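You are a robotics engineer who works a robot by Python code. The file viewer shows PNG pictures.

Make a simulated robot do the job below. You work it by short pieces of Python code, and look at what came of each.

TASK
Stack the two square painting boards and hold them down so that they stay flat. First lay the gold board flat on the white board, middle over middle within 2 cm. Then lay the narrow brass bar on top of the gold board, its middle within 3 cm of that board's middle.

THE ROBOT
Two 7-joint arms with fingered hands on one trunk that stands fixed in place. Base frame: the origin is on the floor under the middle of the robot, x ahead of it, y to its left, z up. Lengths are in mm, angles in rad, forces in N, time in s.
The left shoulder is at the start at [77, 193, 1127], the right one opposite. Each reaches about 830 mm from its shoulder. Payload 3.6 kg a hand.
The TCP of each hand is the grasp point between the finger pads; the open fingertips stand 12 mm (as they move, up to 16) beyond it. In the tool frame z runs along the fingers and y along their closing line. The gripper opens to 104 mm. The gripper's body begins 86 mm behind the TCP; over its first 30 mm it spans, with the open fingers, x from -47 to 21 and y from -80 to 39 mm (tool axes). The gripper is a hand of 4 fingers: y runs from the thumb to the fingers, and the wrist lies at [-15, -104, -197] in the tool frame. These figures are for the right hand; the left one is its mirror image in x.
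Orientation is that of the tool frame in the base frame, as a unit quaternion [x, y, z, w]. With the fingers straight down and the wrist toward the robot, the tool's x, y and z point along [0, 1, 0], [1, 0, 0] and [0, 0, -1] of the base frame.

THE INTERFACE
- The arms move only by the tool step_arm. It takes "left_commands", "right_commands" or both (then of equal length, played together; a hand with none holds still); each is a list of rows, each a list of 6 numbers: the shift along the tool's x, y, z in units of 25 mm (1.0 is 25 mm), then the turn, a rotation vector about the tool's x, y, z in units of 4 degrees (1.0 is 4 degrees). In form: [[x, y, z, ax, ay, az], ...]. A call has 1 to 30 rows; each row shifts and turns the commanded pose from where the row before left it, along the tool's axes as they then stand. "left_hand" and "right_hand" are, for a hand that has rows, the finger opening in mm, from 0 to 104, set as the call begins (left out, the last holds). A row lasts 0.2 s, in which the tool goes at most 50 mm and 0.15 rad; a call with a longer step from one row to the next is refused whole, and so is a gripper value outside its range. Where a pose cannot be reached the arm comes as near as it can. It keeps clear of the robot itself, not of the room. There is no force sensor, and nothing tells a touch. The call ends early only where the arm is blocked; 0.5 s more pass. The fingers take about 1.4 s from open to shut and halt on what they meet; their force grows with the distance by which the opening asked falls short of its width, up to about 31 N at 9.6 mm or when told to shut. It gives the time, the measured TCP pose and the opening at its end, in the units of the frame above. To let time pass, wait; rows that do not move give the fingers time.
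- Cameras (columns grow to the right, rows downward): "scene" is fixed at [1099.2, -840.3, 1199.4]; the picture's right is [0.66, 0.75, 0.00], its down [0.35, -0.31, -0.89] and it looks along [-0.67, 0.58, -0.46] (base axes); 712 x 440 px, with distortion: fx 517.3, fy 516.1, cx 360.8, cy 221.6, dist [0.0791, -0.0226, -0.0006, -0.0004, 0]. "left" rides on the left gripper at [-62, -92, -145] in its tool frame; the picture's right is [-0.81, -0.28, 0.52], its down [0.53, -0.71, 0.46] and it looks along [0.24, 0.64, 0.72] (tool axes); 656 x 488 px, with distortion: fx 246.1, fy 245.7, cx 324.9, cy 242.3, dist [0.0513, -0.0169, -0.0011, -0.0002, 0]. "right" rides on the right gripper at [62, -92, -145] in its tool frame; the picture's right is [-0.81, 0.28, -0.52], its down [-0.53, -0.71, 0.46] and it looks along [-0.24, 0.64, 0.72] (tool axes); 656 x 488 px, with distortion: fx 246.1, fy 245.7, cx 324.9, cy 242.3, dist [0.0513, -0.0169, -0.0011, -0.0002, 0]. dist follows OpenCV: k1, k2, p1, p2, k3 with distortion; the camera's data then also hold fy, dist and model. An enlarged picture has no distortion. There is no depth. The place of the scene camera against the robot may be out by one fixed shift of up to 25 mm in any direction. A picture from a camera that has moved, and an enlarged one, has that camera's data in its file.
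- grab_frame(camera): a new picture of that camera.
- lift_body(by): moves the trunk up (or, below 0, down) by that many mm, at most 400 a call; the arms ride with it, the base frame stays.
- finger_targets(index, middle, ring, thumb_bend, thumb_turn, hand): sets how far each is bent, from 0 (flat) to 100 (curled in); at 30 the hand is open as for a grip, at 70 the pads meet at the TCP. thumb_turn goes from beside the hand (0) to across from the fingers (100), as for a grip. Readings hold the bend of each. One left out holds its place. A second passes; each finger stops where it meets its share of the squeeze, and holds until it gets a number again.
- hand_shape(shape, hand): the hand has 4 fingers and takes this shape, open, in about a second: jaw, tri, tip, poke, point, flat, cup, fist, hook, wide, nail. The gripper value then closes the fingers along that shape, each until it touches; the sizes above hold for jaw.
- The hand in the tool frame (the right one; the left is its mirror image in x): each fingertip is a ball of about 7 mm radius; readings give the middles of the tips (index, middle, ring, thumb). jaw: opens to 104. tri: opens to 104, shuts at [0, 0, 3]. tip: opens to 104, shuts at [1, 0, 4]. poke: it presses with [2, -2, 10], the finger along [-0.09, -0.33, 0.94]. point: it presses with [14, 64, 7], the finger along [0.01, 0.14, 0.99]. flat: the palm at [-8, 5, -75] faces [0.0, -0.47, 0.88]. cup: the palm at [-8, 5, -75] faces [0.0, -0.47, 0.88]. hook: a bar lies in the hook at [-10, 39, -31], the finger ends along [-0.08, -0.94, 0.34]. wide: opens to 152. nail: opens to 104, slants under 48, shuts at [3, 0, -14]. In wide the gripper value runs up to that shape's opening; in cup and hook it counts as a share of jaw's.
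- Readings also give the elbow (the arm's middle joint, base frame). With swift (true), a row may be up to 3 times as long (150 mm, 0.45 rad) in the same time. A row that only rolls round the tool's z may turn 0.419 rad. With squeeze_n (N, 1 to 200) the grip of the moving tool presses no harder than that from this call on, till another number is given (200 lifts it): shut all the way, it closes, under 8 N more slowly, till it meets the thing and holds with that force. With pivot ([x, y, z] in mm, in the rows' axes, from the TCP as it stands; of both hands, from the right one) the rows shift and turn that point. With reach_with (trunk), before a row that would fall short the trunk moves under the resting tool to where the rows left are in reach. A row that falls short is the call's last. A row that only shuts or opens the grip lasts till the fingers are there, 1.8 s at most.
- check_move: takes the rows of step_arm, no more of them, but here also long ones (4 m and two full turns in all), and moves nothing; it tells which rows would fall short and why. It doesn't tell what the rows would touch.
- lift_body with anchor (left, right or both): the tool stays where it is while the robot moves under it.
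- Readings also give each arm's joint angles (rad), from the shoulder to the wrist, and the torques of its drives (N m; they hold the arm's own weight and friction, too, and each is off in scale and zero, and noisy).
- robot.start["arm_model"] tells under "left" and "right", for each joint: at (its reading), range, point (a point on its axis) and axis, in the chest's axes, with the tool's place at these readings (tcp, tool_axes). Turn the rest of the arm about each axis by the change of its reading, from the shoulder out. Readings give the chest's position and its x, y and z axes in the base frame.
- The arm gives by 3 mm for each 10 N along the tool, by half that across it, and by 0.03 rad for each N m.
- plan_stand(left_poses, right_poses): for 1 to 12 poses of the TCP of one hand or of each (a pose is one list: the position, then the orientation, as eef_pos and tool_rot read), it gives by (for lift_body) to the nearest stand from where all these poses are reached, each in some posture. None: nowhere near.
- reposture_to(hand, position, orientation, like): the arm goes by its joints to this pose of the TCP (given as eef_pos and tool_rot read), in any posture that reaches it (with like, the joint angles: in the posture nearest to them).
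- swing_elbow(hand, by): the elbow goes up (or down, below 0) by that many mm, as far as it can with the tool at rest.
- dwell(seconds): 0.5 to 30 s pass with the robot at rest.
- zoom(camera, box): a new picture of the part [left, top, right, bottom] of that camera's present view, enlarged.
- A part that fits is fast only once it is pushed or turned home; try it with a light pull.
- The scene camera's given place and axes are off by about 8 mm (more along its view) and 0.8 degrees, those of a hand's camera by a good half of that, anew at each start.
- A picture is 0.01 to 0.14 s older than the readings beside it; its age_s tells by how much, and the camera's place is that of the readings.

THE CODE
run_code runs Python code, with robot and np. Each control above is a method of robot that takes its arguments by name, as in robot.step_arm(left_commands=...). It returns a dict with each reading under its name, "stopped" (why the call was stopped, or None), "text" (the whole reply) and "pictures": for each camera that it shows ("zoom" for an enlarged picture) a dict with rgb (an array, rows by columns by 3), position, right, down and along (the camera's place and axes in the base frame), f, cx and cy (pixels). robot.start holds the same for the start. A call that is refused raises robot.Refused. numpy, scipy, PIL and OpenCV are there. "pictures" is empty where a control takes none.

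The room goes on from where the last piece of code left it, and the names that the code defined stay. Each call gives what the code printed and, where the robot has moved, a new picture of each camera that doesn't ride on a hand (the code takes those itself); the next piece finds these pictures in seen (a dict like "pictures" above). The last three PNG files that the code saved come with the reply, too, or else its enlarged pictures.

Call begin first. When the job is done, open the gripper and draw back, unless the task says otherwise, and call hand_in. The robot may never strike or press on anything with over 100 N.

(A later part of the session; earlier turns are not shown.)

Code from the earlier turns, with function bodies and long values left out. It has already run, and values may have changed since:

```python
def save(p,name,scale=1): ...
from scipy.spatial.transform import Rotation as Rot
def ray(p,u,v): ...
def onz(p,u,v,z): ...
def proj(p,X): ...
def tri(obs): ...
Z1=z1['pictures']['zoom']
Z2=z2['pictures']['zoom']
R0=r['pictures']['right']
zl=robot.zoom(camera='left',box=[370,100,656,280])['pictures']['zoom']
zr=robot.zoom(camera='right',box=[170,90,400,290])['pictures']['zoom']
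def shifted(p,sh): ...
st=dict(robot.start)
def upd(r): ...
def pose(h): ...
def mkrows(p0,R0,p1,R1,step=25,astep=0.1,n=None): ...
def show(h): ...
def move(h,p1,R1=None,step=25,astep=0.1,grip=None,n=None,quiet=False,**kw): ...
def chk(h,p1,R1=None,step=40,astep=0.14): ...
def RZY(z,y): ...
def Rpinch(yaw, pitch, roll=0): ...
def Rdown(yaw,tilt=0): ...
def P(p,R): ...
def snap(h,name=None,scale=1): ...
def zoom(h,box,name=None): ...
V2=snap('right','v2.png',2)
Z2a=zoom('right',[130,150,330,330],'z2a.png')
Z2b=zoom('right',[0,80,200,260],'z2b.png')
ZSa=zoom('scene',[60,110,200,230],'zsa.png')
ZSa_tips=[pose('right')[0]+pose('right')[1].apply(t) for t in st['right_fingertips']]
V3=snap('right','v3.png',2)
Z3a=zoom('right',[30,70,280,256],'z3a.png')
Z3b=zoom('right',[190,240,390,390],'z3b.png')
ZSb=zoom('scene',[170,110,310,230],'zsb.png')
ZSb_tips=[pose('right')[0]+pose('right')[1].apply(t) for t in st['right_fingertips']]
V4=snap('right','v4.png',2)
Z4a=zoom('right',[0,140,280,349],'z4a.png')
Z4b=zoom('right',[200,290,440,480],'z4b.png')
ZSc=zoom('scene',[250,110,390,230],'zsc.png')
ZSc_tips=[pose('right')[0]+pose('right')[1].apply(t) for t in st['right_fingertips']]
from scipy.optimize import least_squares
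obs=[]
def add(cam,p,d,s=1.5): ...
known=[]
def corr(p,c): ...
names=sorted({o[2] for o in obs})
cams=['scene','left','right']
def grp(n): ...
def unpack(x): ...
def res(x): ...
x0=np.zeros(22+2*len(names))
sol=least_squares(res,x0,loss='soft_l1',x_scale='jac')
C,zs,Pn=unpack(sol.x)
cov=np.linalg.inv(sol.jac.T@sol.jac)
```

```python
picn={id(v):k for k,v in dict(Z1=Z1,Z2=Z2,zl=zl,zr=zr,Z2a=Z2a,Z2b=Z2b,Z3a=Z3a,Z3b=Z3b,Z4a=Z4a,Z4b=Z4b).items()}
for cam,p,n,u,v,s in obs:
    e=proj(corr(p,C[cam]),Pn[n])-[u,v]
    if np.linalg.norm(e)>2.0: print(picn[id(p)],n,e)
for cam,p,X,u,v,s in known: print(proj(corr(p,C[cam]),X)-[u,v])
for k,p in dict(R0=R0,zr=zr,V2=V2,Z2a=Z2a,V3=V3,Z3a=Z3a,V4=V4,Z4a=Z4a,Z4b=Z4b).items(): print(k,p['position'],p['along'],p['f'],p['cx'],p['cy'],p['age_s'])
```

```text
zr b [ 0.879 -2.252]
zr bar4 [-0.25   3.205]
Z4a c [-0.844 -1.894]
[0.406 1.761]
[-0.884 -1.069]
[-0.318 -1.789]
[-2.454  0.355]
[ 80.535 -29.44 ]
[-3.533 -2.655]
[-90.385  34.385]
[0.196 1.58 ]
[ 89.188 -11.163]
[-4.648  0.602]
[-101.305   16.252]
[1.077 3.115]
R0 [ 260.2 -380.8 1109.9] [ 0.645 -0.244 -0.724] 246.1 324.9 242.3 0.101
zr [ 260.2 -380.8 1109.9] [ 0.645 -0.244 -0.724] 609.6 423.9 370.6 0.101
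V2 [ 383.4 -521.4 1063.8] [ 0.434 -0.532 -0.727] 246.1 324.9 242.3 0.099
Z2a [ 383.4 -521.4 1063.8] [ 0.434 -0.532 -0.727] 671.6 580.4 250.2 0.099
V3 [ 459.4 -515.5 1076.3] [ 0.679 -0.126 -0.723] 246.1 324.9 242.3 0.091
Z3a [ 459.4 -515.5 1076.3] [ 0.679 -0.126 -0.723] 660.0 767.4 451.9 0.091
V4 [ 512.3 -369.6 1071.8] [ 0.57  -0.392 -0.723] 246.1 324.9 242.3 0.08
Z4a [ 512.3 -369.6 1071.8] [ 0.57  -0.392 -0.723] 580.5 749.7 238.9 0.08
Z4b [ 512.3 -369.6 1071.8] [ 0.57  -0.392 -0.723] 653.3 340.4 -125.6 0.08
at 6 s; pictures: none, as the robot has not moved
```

```python
known=[]
for p,T,uv in [(ZSa,ZSa_tips,[(367,346),(312,358),(255,351),(405,217)]),(ZSb,ZSb_tips,[(448,351),(405,382),(362,385),(197,268)]),(ZSc,ZSc_tips,[(420,313),(371,331),(325,328),(266,203)])]:
    for X,(u,v) in zip(T,uv): known.append(('scene',p,X,u,v,4))
sol=least_squares(res,sol.x,loss='soft_l1',x_scale='jac');C,zs,Pn=unpack(sol.x)
print(C,zs);print(np.sqrt(np.mean(sol.fun**2)),np.abs(sol.fun).max())
for k,v in Pn.items():print(k,v)
for a_,b_ in ['ab','bc',('g1','g2'),('g2','g3'),('bar1','bar2'),('bar2','bar3')]:
    d=Pn[b_]-Pn[a_];print(a_,b_,round(np.linalg.norm(d),1),round(np.degrees(np.arctan2(d[1],d[0])),1))
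cs=lambda p:corr(p,C['scene']); cr=lambda p:corr(p,C['right']); cl=lambda p:corr(p,C['left'])
ZT=zs[3]
print('front edge',[onz(cr(Z4b),u,v,ZT) for u,v in [(0,448),(250,451),(468,453)]],[onz(cr(Z2a),u,v,ZT) for u,v in [(0,430),(440,420)]])
print('side edge',[onz(cr(Z4b),u,v,ZT) for u,v in [(467,240),(470,440)]],[onz(cr(Z2a),u,v,ZT) for u,v in [(418,0),(445,410)]])
print('rest',[onz(cr(V4),u/2,v/2,ZT) for u,v in [(193,757),(420,781),(431,745),(215,718)]])
print('green bottle',onz(cr(V2),457/2,272/2,ZT),'red bottle',onz(cr(V4),368/2,280/2,ZT),'seal',onz(cs(Z2),396,140,ZT),'red bowl',onz(cs(Z2),546,160,ZT),'green bowl',onz(cr(V4),240/2,265/2,ZT))
# thumb tip check in the right camera
for nm,p in [('Z4b',Z4b),('V4',V4)]:
    T=[pose('right')[0]+pose('right')[1].apply(t) for t in st['right_fingertips']]
    print(nm,[proj(cr(p),t) for t in T],[proj(p,t) for t in T])
```

```text
{'scene': array([10.059,  5.675, 21.227,  0.011,  0.008,  0.001]), 'left': array([ 2.626,  0.472,  1.841, -0.   ,  0.005,  0.002]), 'right': array([ -1.955,  -0.652, -13.047,   0.01 ,  -0.002,  -0.011])} [754.022 753.608 762.677 751.282]
0.6271242702868651 2.6093068098971317
a [ 626.426 -314.141  754.022]
b [ 617.823 -194.366  754.022]
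bar1 [ 565.189 -372.797  762.677]
bar2 [ 577.746 -348.364  762.677]
bar3 [ 719.007 -419.146  762.677]
bar4 [ 706.229 -443.747  762.677]
c [ 752.488 -184.633  754.022]
d [ 761.154 -304.558  754.022]
dk [ 588.735 -298.384  751.282]
g1 [ 524.228 -544.217  753.608]
g2 [ 572.401 -671.588  753.608]
g3 [ 684.989 -628.961  753.608]
g4 [ 637.13  -501.547  753.608]
knot [ 494.132 -558.441  751.282]
spot [ 624.551 -484.425  751.282]
a b 120.1 94.1
b c 135.0 4.1
g1 g2 136.2 -69.3
g2 g3 120.4 20.7
bar1 bar2 27.5 62.8
bar2 bar3 158.0 -26.6
front edge [array([ 463.479, -423.423,  751.282]), array([ 463.889, -523.34 ,  751.282]), array([ 464.604, -641.831,  751.282])] [array([ 462.622, -472.033,  751.282]), array([ 464.188, -643.139,  751.282])]
side edge [array([ 557.23 , -645.124,  751.282]), array([ 469.5  , -643.328,  751.282])] [array([ 760.756, -645.361,  751.282]), array([ 469.284, -646.145,  751.282])]
rest [array([ 521.502, -320.425,  751.282]), array([ 521.771, -418.777,  751.282]), array([ 538.653, -418.686,  751.282]), array([ 537.677, -320.597,  751.282])]
green bottle [ 764.26  -580.347  751.282] red bottle [ 850.815 -268.565  751.282] seal [ 609.356 -167.13   751.282] red bowl [ 698.873 -110.576  751.282] green bowl [ 808.252 -203.805  751.282]
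Z4b [array([ 377.164, -144.422]), array([ 414.35 , -116.644]), array([457.015, -96.433]), array([278.41 , 210.522])] [array([ 371.888, -154.985]), array([ 411.656, -125.904]), array([ 457.003, -105.01 ]), array([266.53 , 230.362])]
V4 [array([338.752, 235.218]), array([352.773, 245.667]), array([368.896, 253.277]), array([301.262, 370.115])] [array([336.765, 231.244]), array([351.757, 242.182]), array([368.89 , 250.047]), array([296.693, 377.845])]
at 6 s; pictures: none, as the robot has not moved
```

```python
AM=robot.start['arm_model']
def chest(): return np.array(st['chest position'],float),np.array(st['chest axes'],float).T
def fk(h,q,ch=None,full=False):
    m=AM[h];R=np.eye(3);t=np.zeros(3);pts=[];axs=[]
    for i in range(7):
        a=np.array(m['axis'][i]);a=a/np.linalg.norm(a);p=np.array(m['point'][i])
        pts.append(R@p+t);axs.append(R@a)
        Ri=Rot.from_rotvec(a*(q[i]-m['at'][i])).as_matrix()
        t=R@(p-Ri@p)+t;R=R@Ri
    c,A=ch if ch is not None else chest()
    p=A@(R@np.array(m['tcp'])+t)+c;Rt=A@R@np.array(m['tool_axes']).T
    if full:return p,Rt,np.array([A@x+c for x in pts]),np.array([A@x for x in axs])
    return p,Rt
print(fk('right',st['right_joint angles']),pose('right')[0],chest())
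def ik(h,p,R,q0,ch=None,it=60,center=0.0):
    rg=np.array(AM[h]['range']);q=np.array(q0,float);Rm=R.as_matrix();p=np.array(p,float)
    for k in range(it):
        pp,Rt,pts,axs=fk(h,q,ch,True)
        e=np.r_[(p-pp)/300,Rot.from_matrix(Rm@Rt.T).as_rotvec()]
        J=np.r_[np.cross(axs,pp-pts).T/300,axs.T]
        Ji=J.T@np.linalg.inv(J@J.T+1e-3*np.eye(6));dq=Ji@e
        if center and k<it-8:
            g=0.02/(q-rg[:,0]+.05)**2-0.02/(rg[:,1]-q+.05)**2
            dq+=(np.eye(7)-np.linalg.pinv(J)@J)@np.clip(g*center,-.1,.1)
        dq*=min(1,0.4/(np.abs(dq).max()+1e-9));q=np.clip(q+dq,rg[:,0],rg[:,1])
        if not center and np.linalg.norm(e)<1e-4:break
    pp,Rt,pts,axs=fk(h,q,ch,True)
    err=np.linalg.norm(p-pp)+300*np.linalg.norm(Rot.from_matrix(Rm@Rt.T).as_rotvec())
    return q,err,float(np.min(np.r_[q-rg[:,0],rg[:,1]-q])),pts[3]
def iks(h,p,R,ch=None,n=16):
    rg=np.array(AM[h]['range']);out=[];rs=np.random.RandomState(0)
    for i in range(n):
        q,e,m,el=ik(h,p,R,rs.uniform(rg[:,0],rg[:,1]),ch,center=1.0)
        if e<2 and not any(np.abs(q-o[0]).max()<.4 for o in out):out.append((q,m,el))
    return sorted(out,key=lambda o:-o[1])
import time;t0=time.time()
for nm,p,R in [('slide0',(605,-587,763),Rdown(-35)),('slide0b',(605,-587,763),Rdown(0)),('slide1',(490,-540,763),Rdown(35)),('slide1b',(490,-540,763),Rdown(69)),('pinch',(435,-540,753),Rpinch(0,0)),('pinchb',(435,-540,753),Rpinch(-20,0)),('place',(640,-253,800),Rpinch(4,30)),('place2',(625,-253,765),Rpinch(4,70)),('bar',(642,-396,762),Rdown(63))]:
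    print(nm,robot.plan_stand(right_poses=[P(p,R)])['text'])
    for o in iks('right',p,R,n=10)[:3]:print('   ',o[0],round(o[1],2),o[2])
print(time.time()-t0)
```

```text
(array([ 585.776, -451.192,  928.381]), array([[ 0.24 ,  0.971,  0.004],
       [ 0.971, -0.24 , -0.002],
       [-0.001,  0.004, -1.   ]])) [ 585.5 -451.6  929.1] (array([  60.6,    0.1, 1138.2]), array([[ 0.857,  0.   ,  0.515],
       [ 0.   ,  1.   ,  0.   ],
       [-0.515,  0.   ,  0.857]]))
slide0 by: -200.0
    [ 1.513  0.341  1.03   0.752 -0.434 -0.973 -0.378] 0.72 [ 322.239 -320.588  979.447]
    [ 1.311  0.568  0.325  0.751  0.149 -1.018 -0.008] 0.72 [ 277.351 -368.244  962.091]
    [ 1.355  0.87  -0.539  0.751  0.761 -0.872  0.355] 0.72 [ 249.525 -421.349 1000.072]
slide0b by: -200.0
slide1 by: -200.0
    [ 1.585  1.286 -1.474  0.929 -0.734  0.906  1.764] 0.89 [ 179.    -483.838 1072.308]
    [ 0.952  1.035 -0.137  0.929 -1.554  1.247  1.939] 0.76 [ 169.387 -458.739  990.279]
    [ 0.946  0.943  0.06   0.929  1.401 -1.346 -1.211] 0.66 [ 176.199 -446.123  972.327]
slide1b by: -200.0
pinch by: 0.0
    [ 0.054  1.593 -0.57   1.614 -1.481 -0.412 -0.077] 0.9 [  95.362 -504.816 1108.668]
    [ 0.076  0.603  0.591  1.614 -1.849  0.718 -0.72 ] 0.9 [ -11.585 -382.985  895.616]
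    [-0.324  1.191  0.233  1.614 -0.646  0.047 -1.294] 0.83 [  12.965 -484.833 1035.342]
pinchb by: 0.0
    [ 0.041  1.513 -0.447  1.802 -0.512 -0.591 -0.895] 0.71 [  86.144 -503.293 1088.419]
    [-0.181  1.064  0.171  1.802 -0.012 -0.451 -1.863] 0.71 [   2.169 -467.753  998.496]
    [-0.231  1.233  0.068  1.802 -0.246 -0.475 -1.454] 0.71 [  27.938 -487.611 1034.893]
place by: 0.0
    [ 1.544  0.826 -1.179  1.563 -2.183  1.198  0.652] 0.68 [ 278.793 -403.632 1012.909]
    [ 1.677  0.853 -1.379  1.563  1.028 -1.114 -2.43 ] 0.57 [ 285.864 -408.639 1037.399]
    [ 1.062  0.047  0.119  1.563  0.06  -1.692  2.96 ] 0.04 [ 258.142 -210.685  872.272]
place2 by: -300.0
    [ 1.862  0.316 -1.538  0.507 -1.611  1.637  0.123] 0.37 [ 374.187 -261.791 1053.462]
    [ 1.793 -0.158  1.244  0.507  1.847  1.699 -0.394] 0.24 [ 377.449 -170.764 1038.861]
    [ 1.818 -0.165  1.353  0.507 -1.4   -1.672  2.741] 0.24 [ 378.702 -169.418 1043.55 ]
bar by: -300.0
8.681406497955322
at 6 s; pictures: scene
```

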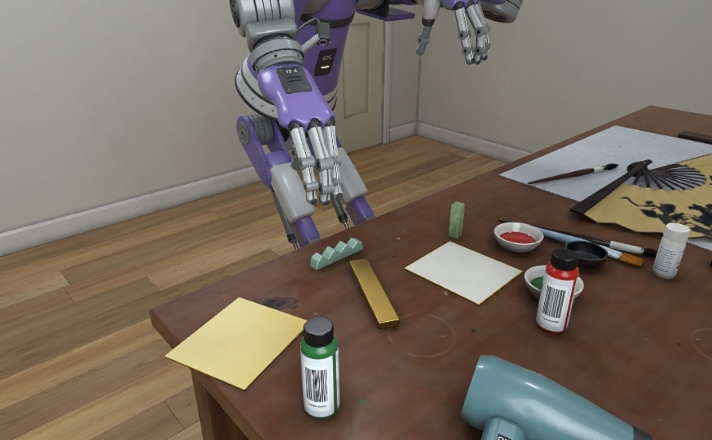

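```python
for h,p,R in [('right',(470,-560,1080),Rdown(-30,20)),('right',(470,-560,1080),Rdown(-30,0)),('left',(450,100,1130),Rdown(-20,30)),('left',(450,100,1130),Rdown(0,30))]:
    print(h,p)
    for o in iks(h,p,R,n=10)[:4]:print('   ',o[0],round(o[1],2),o[2])
    print(chk(h,p,R))
```

```text
right (470, -560, 1080)
    [ 1.606  1.831 -0.848  1.902 -2.04   0.979 -2.33 ] 0.61 [  35.248 -499.649 1173.457]
    [ 0.46   1.257  0.727  1.902  0.874 -1.415  0.507] 0.59 [  93.264 -495.289 1048.523]
    [-0.173  1.373  1.189  1.902 -2.164  1.249 -2.506] 0.5 [  63.341 -503.803 1094.625]
    [ 2.141  0.005  1.262  1.902 -0.729 -1.59  -1.248] 0.41 [ 389.231 -221.986 1146.09 ]
right hand would fall short: row 4 (row 4: joint 2, 7 at its end (1 is at the shoulder); short by 24.0 mm and 0.052 rad; another posture of the arm reaches the last pose; with reach_with the robot looks for a place from which the rows are in reach)
right fingertips at the last pose, as now bent (base frame): [[522.0, -583.0, 1097.0], [514.0, -598.0, 1096.0], [505.0, -612.0, 1100.0], [423.0, -532.0, 1058.0]]
right (470, -560, 1080)
    [ 2.319  0.069  1.298  1.573 -1.196 -1.545 -1.105] 0.46 [ 378.88  -242.02  1199.243]
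    [ 1.502  1.484 -0.411  1.573  1.184 -1.557  0.475] 0.45 [ 124.864 -502.341 1127.632]
    [2.513 0.035 1.5   1.573 1.755 1.341 1.978] 0.44 [ 363.045 -232.551 1251.288]
    [ 0.117  1.62   0.861  1.573 -1.852  1.447 -2.629] 0.37 [ 110.547 -503.069 1154.261]
right hand would fall short: row 4, 6 (row 4: joint 2, 7 at its end (1 is at the shoulder); short by 24.0 mm and 0.035 rad; another posture of the arm reaches the last pose; with reach_with the robot looks for a place from which the rows are in reach)
right fingertips at the last pose, as now bent (base frame): [[524.0, -584.0, 1077.0], [516.0, -599.0, 1076.0], [508.0, -614.0, 1080.0], [420.0, -530.0, 1078.0]]
left (450, 100, 1130)
left hand would fall short: row 6 (row 6: joint 4 at its end (1 is at the shoulder); short by 18.0 mm and 0.052 rad; the last pose is in reach with the trunk moved by -50.0 mm; with reach_with the robot looks for a place from which the rows are in reach)
left fingertips at the last pose, as now bent (base frame): [[497.0, 77.0, 1156.0], [504.0, 92.0, 1156.0], [509.0, 109.0, 1159.0], [404.0, 117.0, 1098.0]]
left (450, 100, 1130)
left hand would fall short: row 6 (row 6: joint 4 at its end (1 is at the shoulder); short by 14.0 mm and 0.035 rad; the last pose is in reach with the trunk moved by -50.0 mm; with reach_with the robot looks for a place from which the rows are in reach)
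left fingertips at the last pose, as now bent (base frame): [[502.0, 94.0, 1156.0], [504.0, 111.0, 1155.0], [503.0, 128.0, 1159.0], [401.0, 100.0, 1098.0]]
at 6 s; pictures: scene
```

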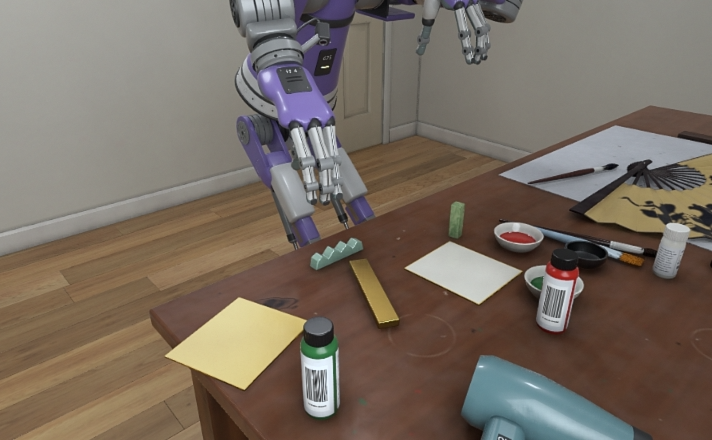

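```python
def repost(h,p,R,like=None):
    a=dict(hand=h,position=[float(x) for x in p],orientation=[float(x) for x in R.as_quat()])
    if like is not None:a['like']=[float(x) for x in like]
    r=upd(robot.reposture_to(**a));show(h);return r
p,R=(540,-570,1080),Rdown(-30,10)
q,e,m,el=ik('right',p,R,[0.6,1.4,0.3,1.6,0.8,-1.2,0.6],center=1.0);print(q,e,m,el)
repost('right',p,R,q)
for o in iks('left',(570,120,1120),Rdown(-10,20),n=12)[:5]:print('   ',o[0],round(o[1],2),o[2])
print(chk('left',(570,120,1120),Rdown(-10,20)))
```

```text
[ 0.272  1.841  0.39   1.48   1.363 -1.007  0.644] 1.8540395636852216e-13 0.7244254382510915 [ 128.764 -490.236 1211.41 ]
right t 8.8 p [ 540.1 -570.4 1080.2] z [ 0.15  -0.084 -0.985] y [ 0.855 -0.489  0.171] w 103.8 q [0.281, 1.852, 0.37, 1.477, 1.381, -0.995, 0.639] elb [128.7, -487.6, 1214.8]
    [ 2.342  0.876 -1.358  2.05  -2.106  1.318 -2.091] 0.46 [ 292.305  413.879 1183.846]
    [-0.142  2.355  0.974  2.049  1.186 -0.885  1.288] 0.21 [ 240.366  396.339 1301.108]
    [ 1.663  0.415 -0.421  2.049  0.598 -1.877  0.542] 0.13 [ 351.051  307.296 1025.256]
every row is in reach
left fingertips at the last pose, as now bent (base frame): [[624.0, 105.0, 1136.0], [629.0, 121.0, 1135.0], [631.0, 138.0, 1140.0], [517.0, 130.0, 1097.0]]
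at 9 s; pictures: scene
```

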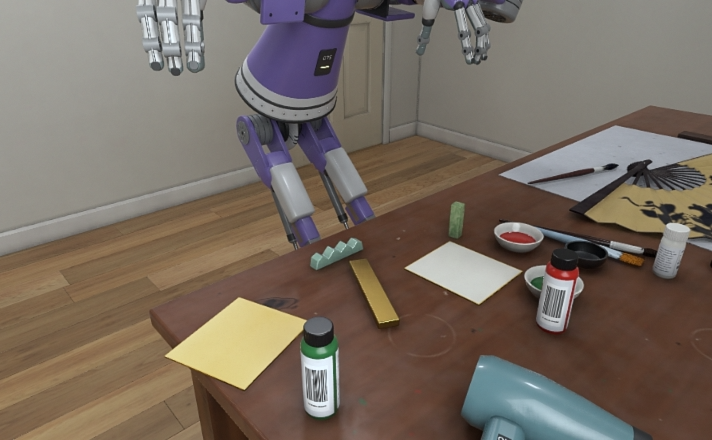

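```python
move('left',(570,120,1150),Rdown(-10,20))
if st['left_eef_pos'][2]>1100:
    r=upd(robot.lift_body(by=-150));print(r['text'])
```

```text
err [ 0.9 -0.3 -1. ] 0.09 deg
left t 11.3 p [ 570.9  119.7 1149. ] z [ 0.336 -0.06  -0.94 ] y [ 0.926 -0.164  0.341] w 103.7 q [2.192, 0.792, -1.058, 1.988, 1.025, -1.501, 0.918] elb [314.7, 395.7, 1156.9]
t: 13.6
left_eef_pos: [570.0, 120.0, 998.9]
left_tool_rot: [0.755, 0.632, 0.111, 0.134]
left_grip_width: 103.7
left_shape: jaw
left_bend: [30.0, 30.0, 30.0, 30.0, 97.0]
left_fingertips: [[-6.0, 58.1, 3.0], [11.4, 59.1, 3.9], [27.8, 59.8, -0.1], [-0.2, -58.9, 1.9]]
left_joint angles: [2.004, 0.604, -0.607, 2.101, 0.841, -1.829, 0.775]
left_joint torques: [12.15, 2.62, 5.14, 0.32, -0.58, 0.73, -0.08]
left_elbow: [370.3, 357.5, 932.9]
right_eef_pos: [540.5, -569.6, 931.5]
right_tool_rot: [0.862, 0.5, 0.044, 0.075]
right_grip_width: 103.8
right_shape: jaw
right_bend: [30.0, 30.0, 30.0, 30.0, 97.0]
right_fingertips: [[6.4, 58.1, 3.3], [-11.2, 58.7, 4.7], [-27.7, 58.4, 0.5], [-0.1, -58.7, 2.0]]
right_joint angles: [0.628, 1.693, 0.337, 1.583, 1.253, -1.155, 0.609]
right_joint torques: [7.59, 15.23, 7.48, -0.52, -0.32, 0.81, 0.13]
right_elbow: [138.3, -502.6, 1025.2]
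trunk travel left (down, up): [-206.0, 330.0]
chest position: [90.2, -0.0, 991.9]
chest axes: [[0.7765, 0.0, -0.6301], [0.0, 1.0, 0.0], [0.6301, 0.0, 0.7765]]
at 14 s; pictures: scene
```

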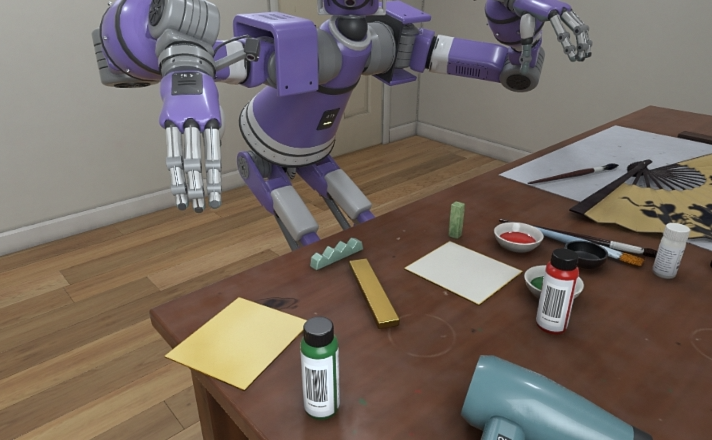

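```python
def sim(h,wps,q0=None,ch=None,center=0.0,verbose=True):
    q=np.array(st[h+'_joint angles'] if q0 is None else q0,float);pp,Rm=fk(h,q,ch);p0,R0=pp,Rot.from_matrix(Rm)
    for p1,R1 in wps:
        rv=(R0.inv()*R1).as_rotvec();n=max(1,int(max(np.linalg.norm(np.array(p1)-p0)/30,np.linalg.norm(rv)/.15)));mm=9;ee=0
        for k in range(1,n+1):
            q,e,m,el=ik(h,p0+(np.array(p1)-p0)*k/n,R0*Rot.from_rotvec(rv*k/n),q,ch,it=20,center=center);mm=min(mm,m);ee=max(ee,e)
        if verbose:print(np.array(p1),q,'err',round(ee,1),'marg',round(mm,2),'elb',el)
        p0,R0=np.array(p1,float),R1
    return q
def chkpath(h,wps,step=45,astep=0.2):
    p0,R0=pose(h);rows=[]
    for p1,R1 in wps:
        rows+=mkrows(p0,R0,p1,R1,step,astep);p0,R0=p1,R1
    print(len(rows),robot.check_move(**{h+'_commands':rows})['text'])
for y0 in(-60,-45):
    wps=[((605,-587,800),Rdown(y0)),((605,-587,763),Rdown(y0)),((570,-560,763),Rdown(y0+35)),((530,-545,763),Rdown(y0+69)),((487,-545,763),Rdown(y0+69))]
    sim('right',wps);chkpath('right',wps)
```

```text
[ 605 -587  800] [-0.214  2.17   0.414  1.157  1.519 -0.922  1.229] err 0.0 marg 0.4 elb [ 267.463 -443.567 1074.591]
[ 605 -587  763] [-0.297  2.173  0.408  1.156  1.494 -0.85   1.292] err 0.0 marg 0.39 elb [ 275.329 -443.163 1061.012]
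[ 570 -560  763] [-0.035  1.871  0.38   1.406  1.501 -0.688  0.599] err 0.0 marg 0.47 elb [ 193.588 -487.478 1038.885]
[ 530 -545  763] [ 0.036  1.663  0.488  1.369  1.934 -0.825 -0.434] err 0.0 marg 0.79 elb [ 151.846 -502.052  997.635]
[ 487 -545  763] [ 0.268  1.364  0.576  1.519  1.587 -1.101 -0.358] err 0.0 marg 0.91 elb [ 108.739 -501.28   925.161]
13 every row is in reach
right fingertips at the last pose, as now bent (base frame): [[543.0, -531.0, 758.0], [547.0, -547.0, 757.0], [549.0, -564.0, 761.0], [428.0, -554.0, 759.0]]
[ 605 -587  800] [-0.166  2.096  0.41   1.181  1.576 -0.793  0.916] err 0.0 marg 0.47 elb [ 248.311 -456.757 1069.377]
[ 605 -587  763] [-0.253  2.099  0.402  1.181  1.55  -0.712  0.977] err 0.0 marg 0.47 elb [ 256.208 -456.287 1057.068]
[ 570 -560  763] [-0.128  1.824  0.514  1.311  1.787 -0.676  0.062] err 0.0 marg 0.54 elb [ 189.969 -491.083 1024.406]
[ 530 -545  763] [-0.225  1.734  0.688  1.198  2.244 -0.936 -0.892] err 0.0 marg 0.62 elb [ 173.974 -497.48  1004.086]
[ 487 -545  763] [-0.023  1.52   0.693  1.366  1.97  -1.056 -0.776] err 0.0 marg 0.89 elb [ 124.636 -505.187  966.835]
13 every row is in reach
right fingertips at the last pose, as now bent (base frame): [[537.0, -516.0, 758.0], [545.0, -532.0, 757.0], [552.0, -547.0, 762.0], [433.0, -569.0, 760.0]]
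at 14 s; pictures: scene
```

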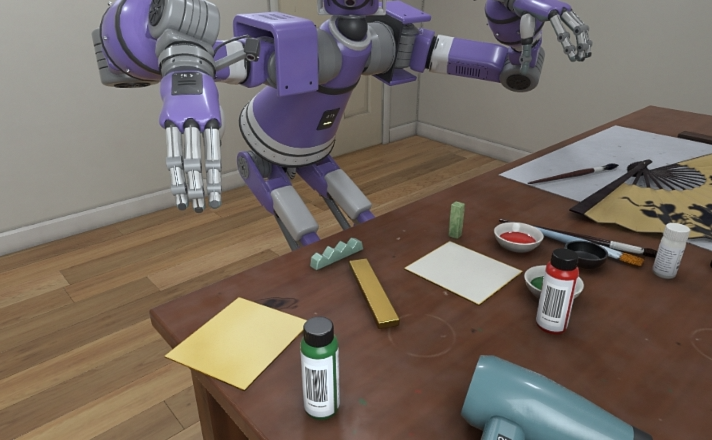

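```python
def tips(h):
    p,R=pose(h);return np.array([p+R.apply(t) for t in st[h+'_fingertips']])
move('right',(600,-580,860),Rdown(-60),grip=50)
move('right',(600,-580,790),Rdown(-60),step=15)
print(st['right_fingertips'],st['right_bend']);print(tips('right'),st['right_joint torques'])
V5=snap('right','v5.png',2)
zoom('scene',[140,230,360,410],'zs.png');
```

```text
err [-0.9 -1.3 -1.8] 0.26 deg
right t 15.4 p [ 599.1 -581.3  858.2] z [-0.001 -0.002 -1.   ] y [ 0.497 -0.868  0.001] w 49.6 q [-0.073, 2.166, 0.429, 1.18, 1.527, -1.054, 1.166] elb [254.4, -442.9, 1095.4]
err [-0.4 -0.2  1.5] 0.26 deg
right t 16.8 p [ 599.6 -580.2  791.5] z [-0.001 -0.002 -1.   ] y [ 0.497 -0.868  0.001] w 49.6 q [-0.195, 2.149, 0.41, 1.22, 1.463, -0.932, 1.29] elb [258.7, -445.1, 1072.5]
[[5.6, 32.5, 3.9], [-11.0, 32.2, 3.9], [-27.2, 32.7, 0.2], [-1.1, -32.7, 3.8]] [51.0, 51.0, 51.0, 51.0, 100.0]
[[ 620.604 -605.63   787.632]
 [ 606.05  -613.619  787.673]
 [ 592.245 -622.094  791.413]
 [ 582.391 -552.379  787.656]] [12.83, 8.69, 5.65, -3.34, -0.4, 0.33, 0.09]
at 17 s; pictures: scene, v5.png, zs.png
```

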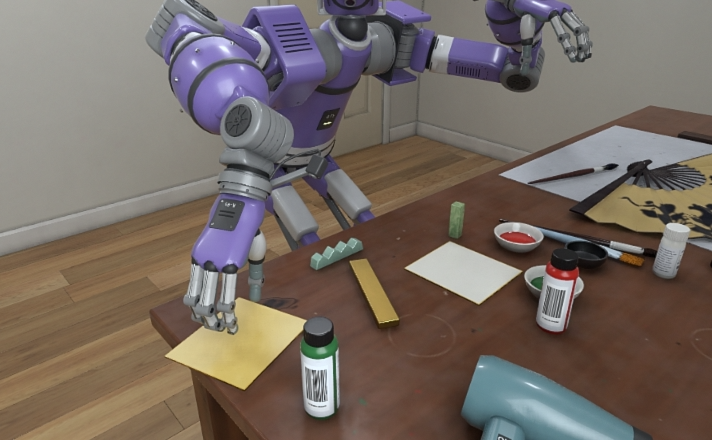

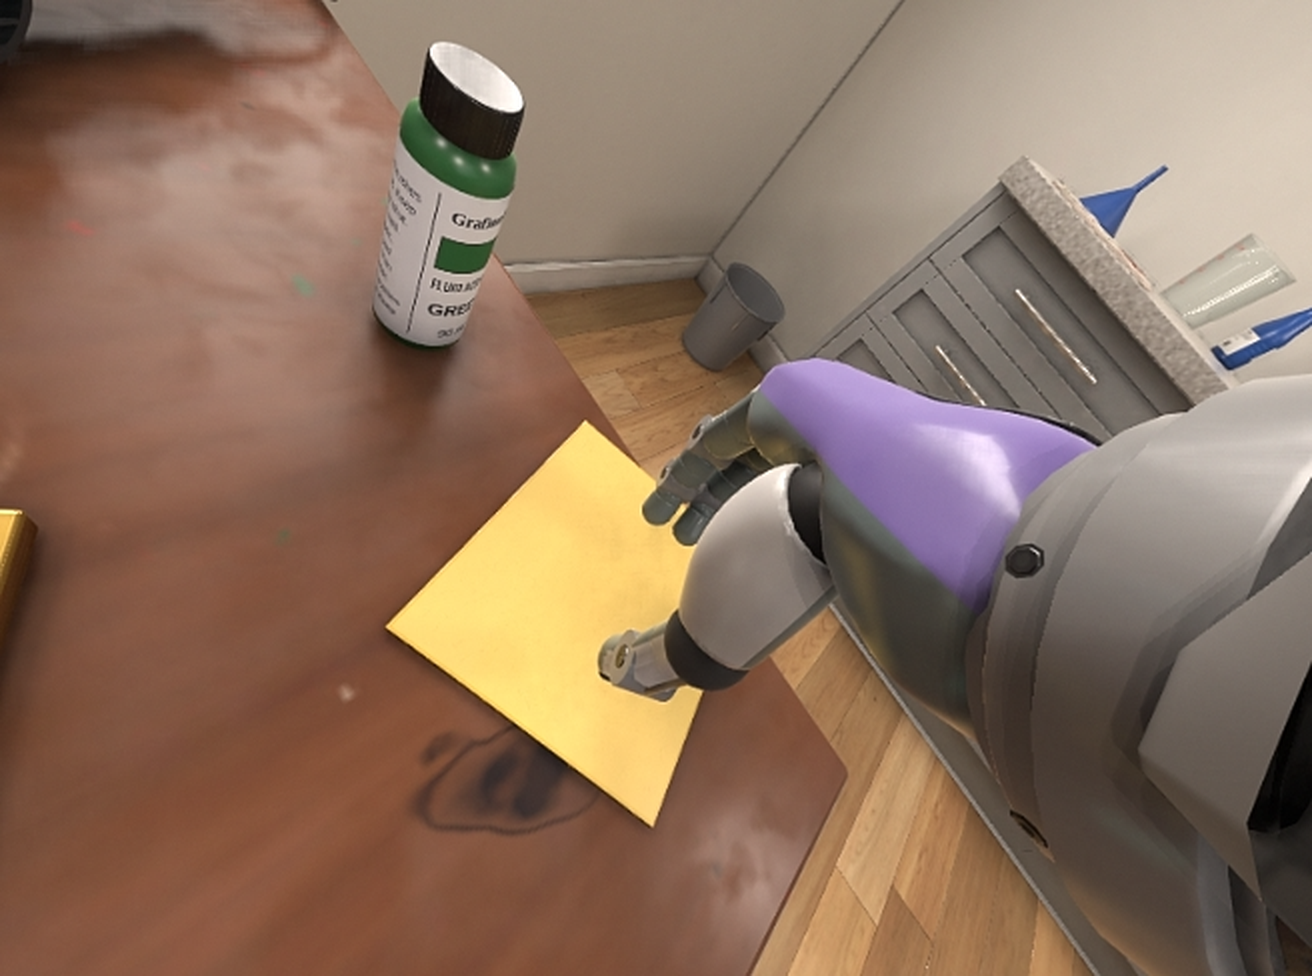

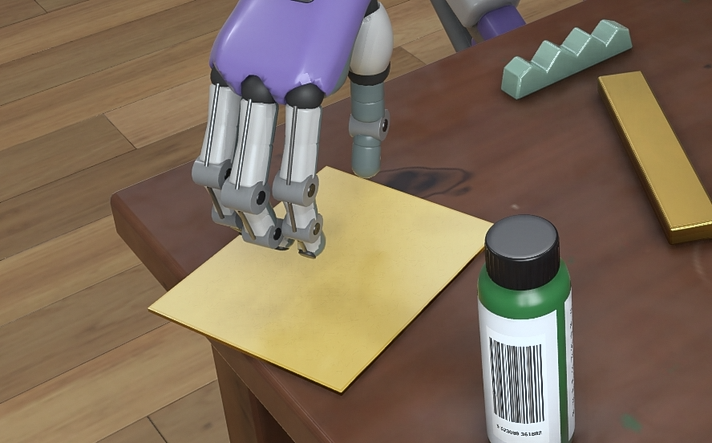

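```python
h2=lambda u,v,s=2:((u+.5)/s-.5,(v+.5)/s-.5)
for n,uv in dict(g1=(653,826),g3=(585,421),g4=(387,627),spot=(347,692)).items(): print(n,proj(cr(V5),Pn[n])-h2(*uv),proj(V5,Pn[n])-h2(*uv))
def rel(h,dp,dR=None,n=None,grip=None,step=25,astep=.1,**kw):
    p0,R0=pose(h);R1=R0 if dR is None else dR*R0
    rows=mkrows(p0,R0,p0+np.array(dp,float),R1,step,astep,n);a={h+'_commands':rows}
    if grip is not None:a[h+'_hand']=grip
    return upd(robot.step_arm(**a,**kw))
def jac(h):
    pp,Rt,pts,axs=fk(h,st[h+'_joint angles'],None,True);return np.cross(axs,(pp-pts)/1000).T,axs.T
def force(h,tau0):
    Jv,Jw=jac(h);dt=np.array(st[h+'_joint torques'])-tau0
    return -np.linalg.lstsq(Jv.T,dt,rcond=None)[0]
rel('right',(0,0,-18),n=4,grip=62);print(pose('right')[0],st['right_fingertips'])
tau0=np.array(st['right_joint torques']);zc=pose('right')[0][2]
for i in range(6):
    rel('right',(0,0,-1.5));zc-=1.5
    print(round(zc,1),pose('right')[0],tips('right')[:,2],force('right',tau0),st['right_bend'],st['right_joint torques'])
    if pose('right')[0][2]-zc>1.2:break
```

```text
g1 [-0.026  3.164] [-1.273 11.588]
g3 [0.642 0.789] [-3.933 -3.835]
g4 [-1.346  2.171] [-15.413   6.128]
spot [-0.457  3.08 ] [-16.922  10.607]
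[ 601.5 -578.3  773.6] [[5.9, 38.0, 4.1], [-11.0, 38.1, 4.3], [-27.9, 37.9, -0.5], [1.2, -39.6, 3.6]]
772.1 [ 601.2 -578.9  770.5] [766.44  766.281 771.122 766.841] [ 0.42  -0.295  0.095] [46.0, 46.0, 46.0, 47.0, 100.0] [12.86, 8.62, 5.35, -3.27, -0.47, 0.33, 0.13]
770.6 [ 599.3 -579.3  768.6] [764.509 764.383 769.257 764.959] [ 3.458 -0.971 -2.074] [46.0, 46.0, 46.0, 47.0, 100.0] [13.6, 7.75, 5.25, -3.08, -0.47, 0.32, 0.11]
769.1 [ 599.8 -580.3  768.6] [764.54  764.381 769.222 764.941] [ 1.461 -0.195 -0.096] [46.0, 46.0, 46.0, 47.0, 100.0] [12.86, 7.85, 5.31, -3.2, -0.44, 0.34, 0.1]
767.6 [ 599.1 -579.6  766.5] [762.409 762.283 767.157 762.859] [ 0.418  0.29  -0.03 ] [46.0, 46.0, 46.0, 47.0, 100.0] [12.92, 8.29, 5.42, -3.55, -0.46, 0.32, 0.12]
766.1 [ 599.7 -578.7  764.6] [760.509 760.383 765.257 760.959] [ 1.997 -0.648 -1.266] [46.0, 46.0, 46.0, 47.0, 100.0] [13.3, 8.34, 5.3, -3.29, -0.42, 0.26, 0.13]
764.6 [ 599.3 -579.1  764.3] [760.31  760.16  765.01  760.564] [ 0.867 -0.095  1.717] [46.0, 47.0, 46.0, 47.0, 100.0] [11.94, 7.98, 4.87, -3.01, -0.31, 0.15, 0.11]
at 21 s; pictures: scene
```

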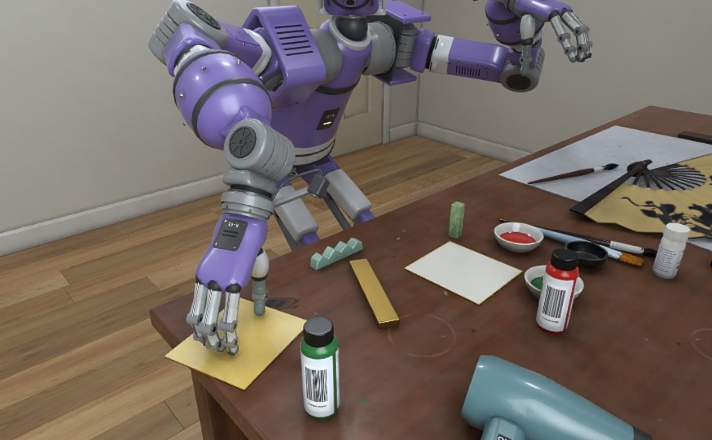

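```python
for i in range(2):
    rel('right',(0,0,-1.2));zc-=1.2
    print(round(zc,1),pose('right')[0],tips('right')[:,2],force('right',tau0),st['right_bend'],st['right_joint torques'])
zoom('scene',[160,280,300,390],'zs.png');
```

```text
763.4 [ 600.3 -580.3  763.7] [759.71  759.56  764.41  759.964] [-0.075  0.474  3.779] [46.0, 47.0, 46.0, 46.0, 100.0] [11.15, 7.41, 4.7, -2.85, -0.09, 0.32, 0.05]
762.2 [ 600.8 -580.   763.8] [759.841 759.659 764.475 760.046] [ 2.76  -0.868  4.029] [46.0, 46.0, 46.0, 46.0, 100.0] [10.62, 6.93, 3.72, -1.92, -0.02, 0.08, 0.12]
at 22 s; pictures: scene, zs.png
```

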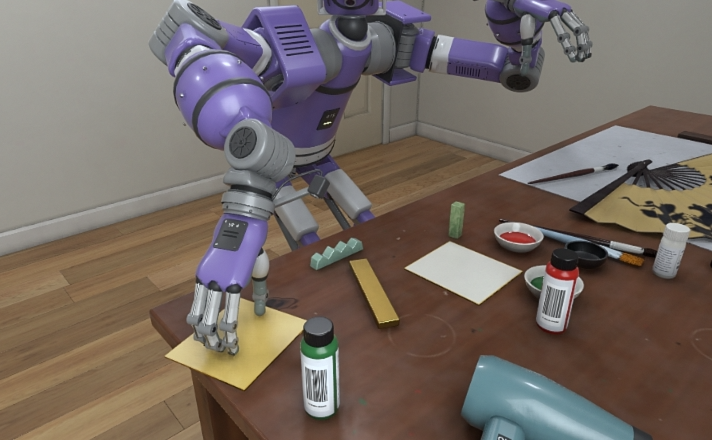

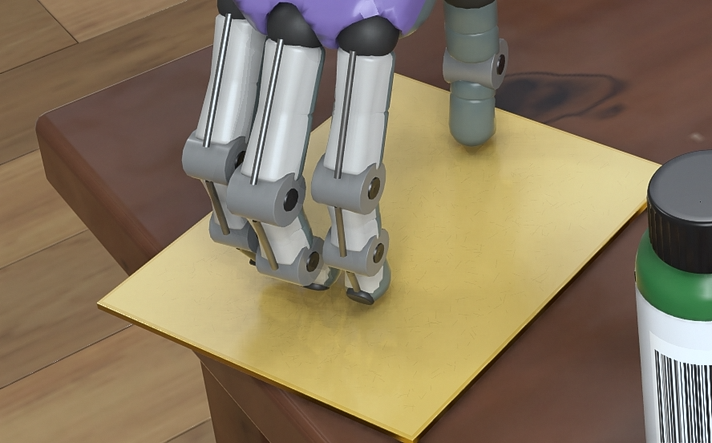

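```python
Rz=lambda a:Rot.from_euler('z',a,degrees=True)
rel('right',(0,0,-0.7))
rel('right',(-15,15,0),Rz(15),n=6);show('right');print(tips('right')[:,2],st['right_joint torques'])
zoom('scene',[140,250,360,410],'zs.png');
```

```text
right t 24.3 p [ 586.5 -562.1  765.2] z [ 0.008  0.001 -1.   ] y [ 0.707 -0.707  0.005] w 55.1 q [-0.129, 2.019, 0.379, 1.377, 1.36, -0.784, 1.136] elb [231.8, -468.8, 1059.7]
[761.215 761.014 765.701 762.554] [7.89, 7.38, 3.28, -0.83, 0.21, -0.27, -0.15]
at 24 s; pictures: scene, zs.png
```

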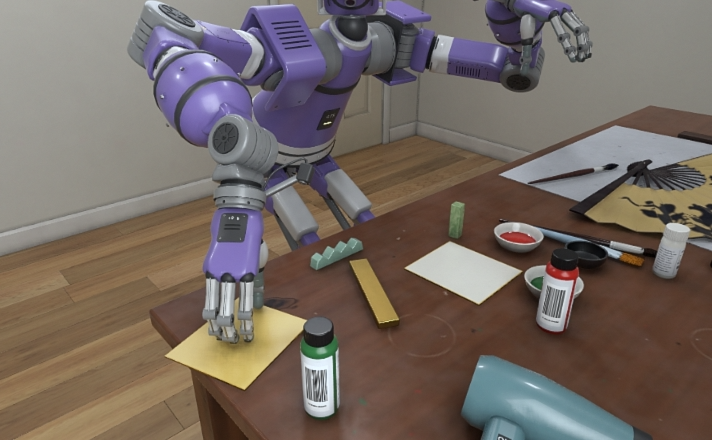

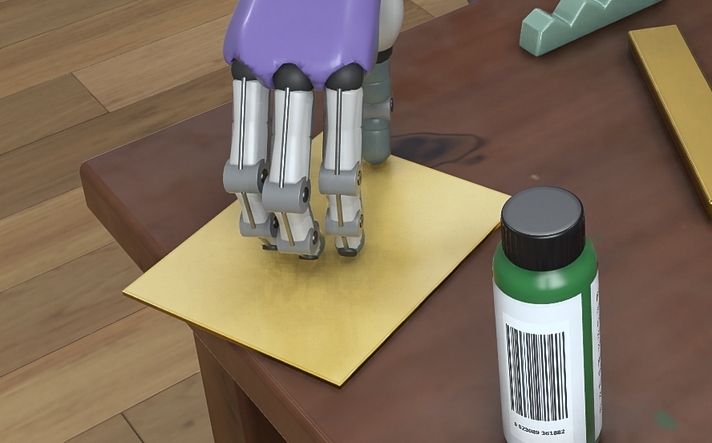

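```python
print(st['right_fingertips'],st['right_bend'])
zoom('scene',[190,290,290,360],'zs0.png');
rel('right',(0,0,25),n=3);show('right');print(st['right_fingertips'],st['right_bend'],st['right_joint torques'])
zoom('right',[270,190,420,400],'zr.png');
```

```text
[[6.2, 35.3, 4.2], [-11.0, 38.1, 4.3], [-27.9, 37.9, -0.5], [1.9, -32.3, 2.5]] [48.0, 46.0, 46.0, 50.0, 99.0]
right t 25.3 p [ 585.2 -564.4  784.9] z [ 0.004  0.002 -1.   ] y [ 0.707 -0.707  0.002] w 62.2 q [-0.072, 2.014, 0.38, 1.381, 1.386, -0.834, 1.087] elb [224.0, -469.5, 1063.3]
[[6.1, 37.8, 4.3], [-11.0, 38.1, 4.3], [-27.9, 37.9, -0.5], [0.5, -39.2, 3.8]] [46.0, 46.0, 46.0, 46.0, 99.0] [11.59, 10.78, 6.64, -2.9, -0.24, 0.31, 0.05]
at 25 s; pictures: scene, zs0.png, zr.png
```

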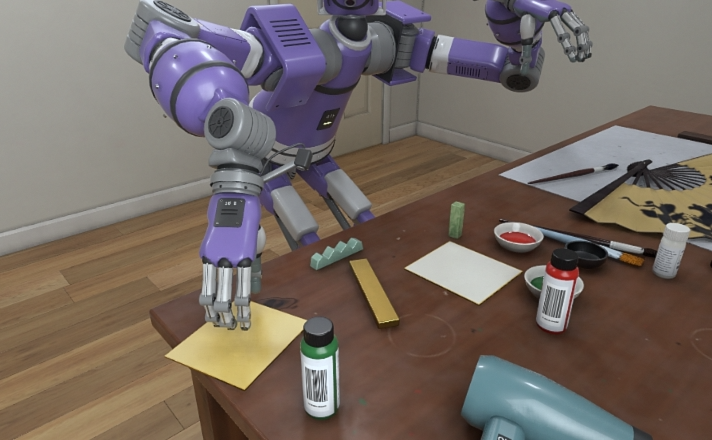

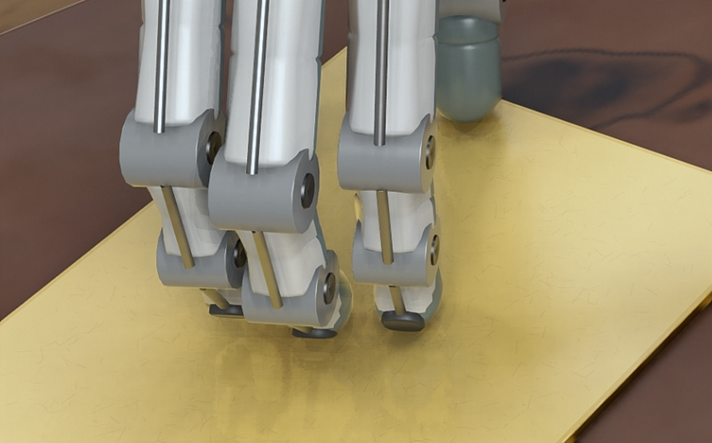

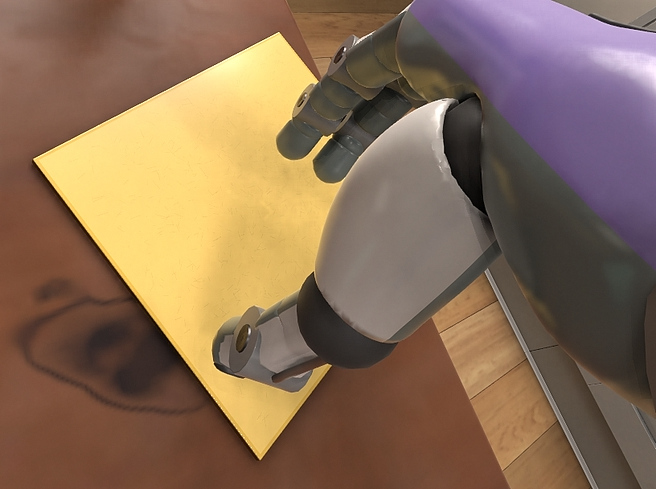

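```python
Gc=np.mean([Pn[k] for k in('g1','g2','g3','g4')],0)
R=Rdown(-30,1);p=Gc+R.apply([3,0,0]);p[2]=790
wps=[(p,R),((p[0],p[1],763),R),((575,-560,763),Rdown(5,1)),((555,-550,763),Rdown(40,1))]
sim('right',wps);chkpath('right',wps)
move('right',p,R,grip=104,step=10);print(st['right_fingertips'],tips('right'))
zoom('scene',[160,270,320,390],'zs.png');
```

```text
[ 606.187 -583.98   790.   ] [-0.195  2.007  0.49   1.179  1.664 -0.693  0.55 ] err 0.0 marg 0.56 elb [ 233.22  -469.584 1051.685]
[ 606.187 -583.98   763.   ] [-0.262  2.011  0.484  1.176  1.656 -0.625  0.58 ] err 0.0 marg 0.55 elb [ 238.672 -469.036 1043.534]
[ 575 -560  763] [-0.342  1.825  0.746  1.157  2.109 -0.745 -0.482] err 0.0 marg 0.62 elb [ 200.581 -489.507 1011.732]
[ 555 -550  763] [-0.615  1.947  0.95   0.773  2.566 -1.192 -1.37 ] err 0.0 marg 0.3 elb [ 242.217 -473.977  999.867]
11 every row is in reach
right fingertips at the last pose, as now bent (base frame): [[581.0, -521.0, 760.0], [592.0, -534.0, 760.0], [602.0, -546.0, 764.0], [525.0, -575.0, 760.0]]
err [-0.287 -0.32   0.6  ] 0.27 deg
right t 26.4 p [ 605.9 -584.3  790.6] z [ 0.016 -0.007 -1.   ] y [ 0.864 -0.504  0.017] w 96.7 q [-0.195, 2.002, 0.503, 1.182, 1.649, -0.703, 0.557] elb [234.2, -469.8, 1049.3]
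[[6.2, 55.2, 4.9], [-10.7, 58.4, 4.7], [-28.2, 60.1, 1.2], [-0.7, -58.4, 1.2]] [[ 656.775 -606.788  786.656]
 [ 651.021 -622.997  786.882]
 [ 643.617 -638.945  790.381]
 [ 555.128 -555.493  788.399]]
at 27 s; pictures: scene, zs.png
```

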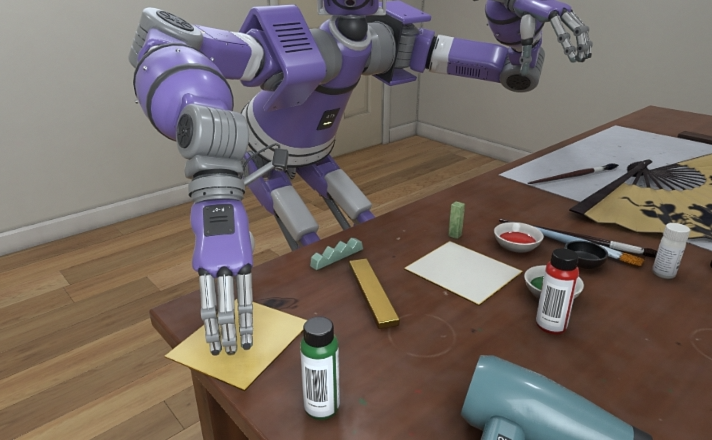

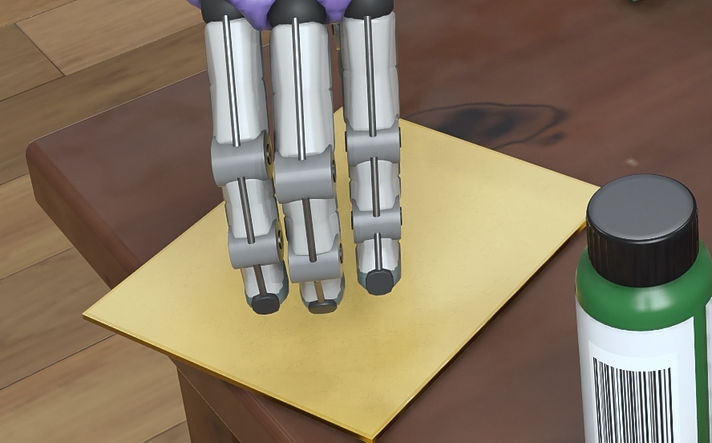

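```python
rel('right',(0,0,-22),n=5);print(st['right_fingertips'],st['right_bend']);print(tips('right'))
tau0=np.array(st['right_joint torques']);zc=pose('right')[0][2]
for i in range(6):
    rel('right',(0,0,-1.3));zc-=1.3;F=force('right',tau0)
    print(round(zc,1),pose('right')[0],tips('right')[:,2],F,st['right_bend'])
    if F[2]>3.5:break
```

```text
[[5.5, 55.7, 3.4], [-10.7, 58.4, 4.7], [-28.2, 60.1, 1.2], [-0.7, -58.4, 1.2]] [31.0, 30.0, 30.0, 35.0, 97.0]
[[ 657.597 -606.979  765.28 ]
 [ 651.897 -622.389  764.068]
 [ 644.608 -638.374  767.637]
 [ 555.524 -555.567  765.258]]
766.3 [ 606.8 -584.2  765.8] [763.4   762.268 765.837 763.458] [-0.214 -0.2   -0.659] [31.0, 30.0, 30.0, 35.0, 97.0]
765.0 [ 605.6 -582.9  765.6] [763.2   762.068 765.637 763.258] [ 4.059 -1.15  -3.471] [31.0, 30.0, 30.0, 35.0, 97.0]
763.7 [ 606.5 -584.1  765.5] [763.1   761.968 765.537 763.158] [ 0.059 -0.139 -0.595] [31.0, 30.0, 30.0, 35.0, 97.0]
762.4 [ 607.2 -584.4  763.5] [761.168 760.007 763.547 761.098] [-0.201  0.09  -0.915] [31.0, 30.0, 30.0, 35.0, 97.0]
761.1 [ 607.  -585.6  762.9] [760.476 759.296 762.816 760.598] [ 2.298 -0.857 -0.909] [31.0, 30.0, 30.0, 35.0, 97.0]
759.8 [ 607.2 -585.8  762.5] [760.327 759.158 762.691 759.516] [ 3.162 -1.496 -0.263] [31.0, 30.0, 30.0, 35.0, 97.0]
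at 35 s; pictures: scene
```

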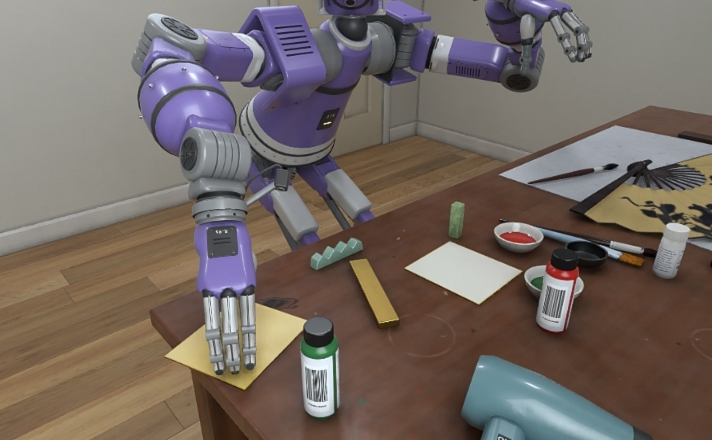

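```python
print(tau0,st['right_joint torques'])
rel('right',(0,0,-1.5));print(pose('right')[0],tips('right')[:,2],force('right',tau0),st['right_bend'],st['right_joint torques'])
A0=zoom('scene',[140,270,340,410],'zs0.png');
rel('right',(-12,12,0),n=5);show('right');print(tips('right')[:,2],st['right_bend'],st['right_joint torques'],force('right',tau0))
A1=zoom('scene',[140,270,340,410],'zs.png');
```

```text
[11.38  8.73  6.17 -2.71 -0.08  0.72  0.1 ] [11.13, 8.29, 5.1, -1.9, -0.08, 0.47, 0.12]
[ 608.3 -584.9  760.8] [758.72  759.203 761.123 757.712] [1.259 0.023 3.676] [31.0, 30.0, 30.0, 33.0, 97.0] [9.24, 7.38, 4.72, -2.07, 0.1, 0.16, 0.02]
right t 38.3 p [ 596.3 -572.7  761.3] z [ 0.024 -0.014 -1.   ] y [ 0.866 -0.5    0.028] w 97.1 q [-0.18, 1.963, 0.447, 1.292, 1.525, -0.642, 0.693] elb [223.4, -474.6, 1045.7]
[759.38  760.45  761.767 758.159] [31.0, 30.0, 30.0, 34.0, 98.0] [9.07, 8.01, 4.79, -1.23, 0.19, -0.06, 0.09] [ 1.607 -2.083  3.814]
at 39 s; pictures: scene, zs0.png, zs.png
```

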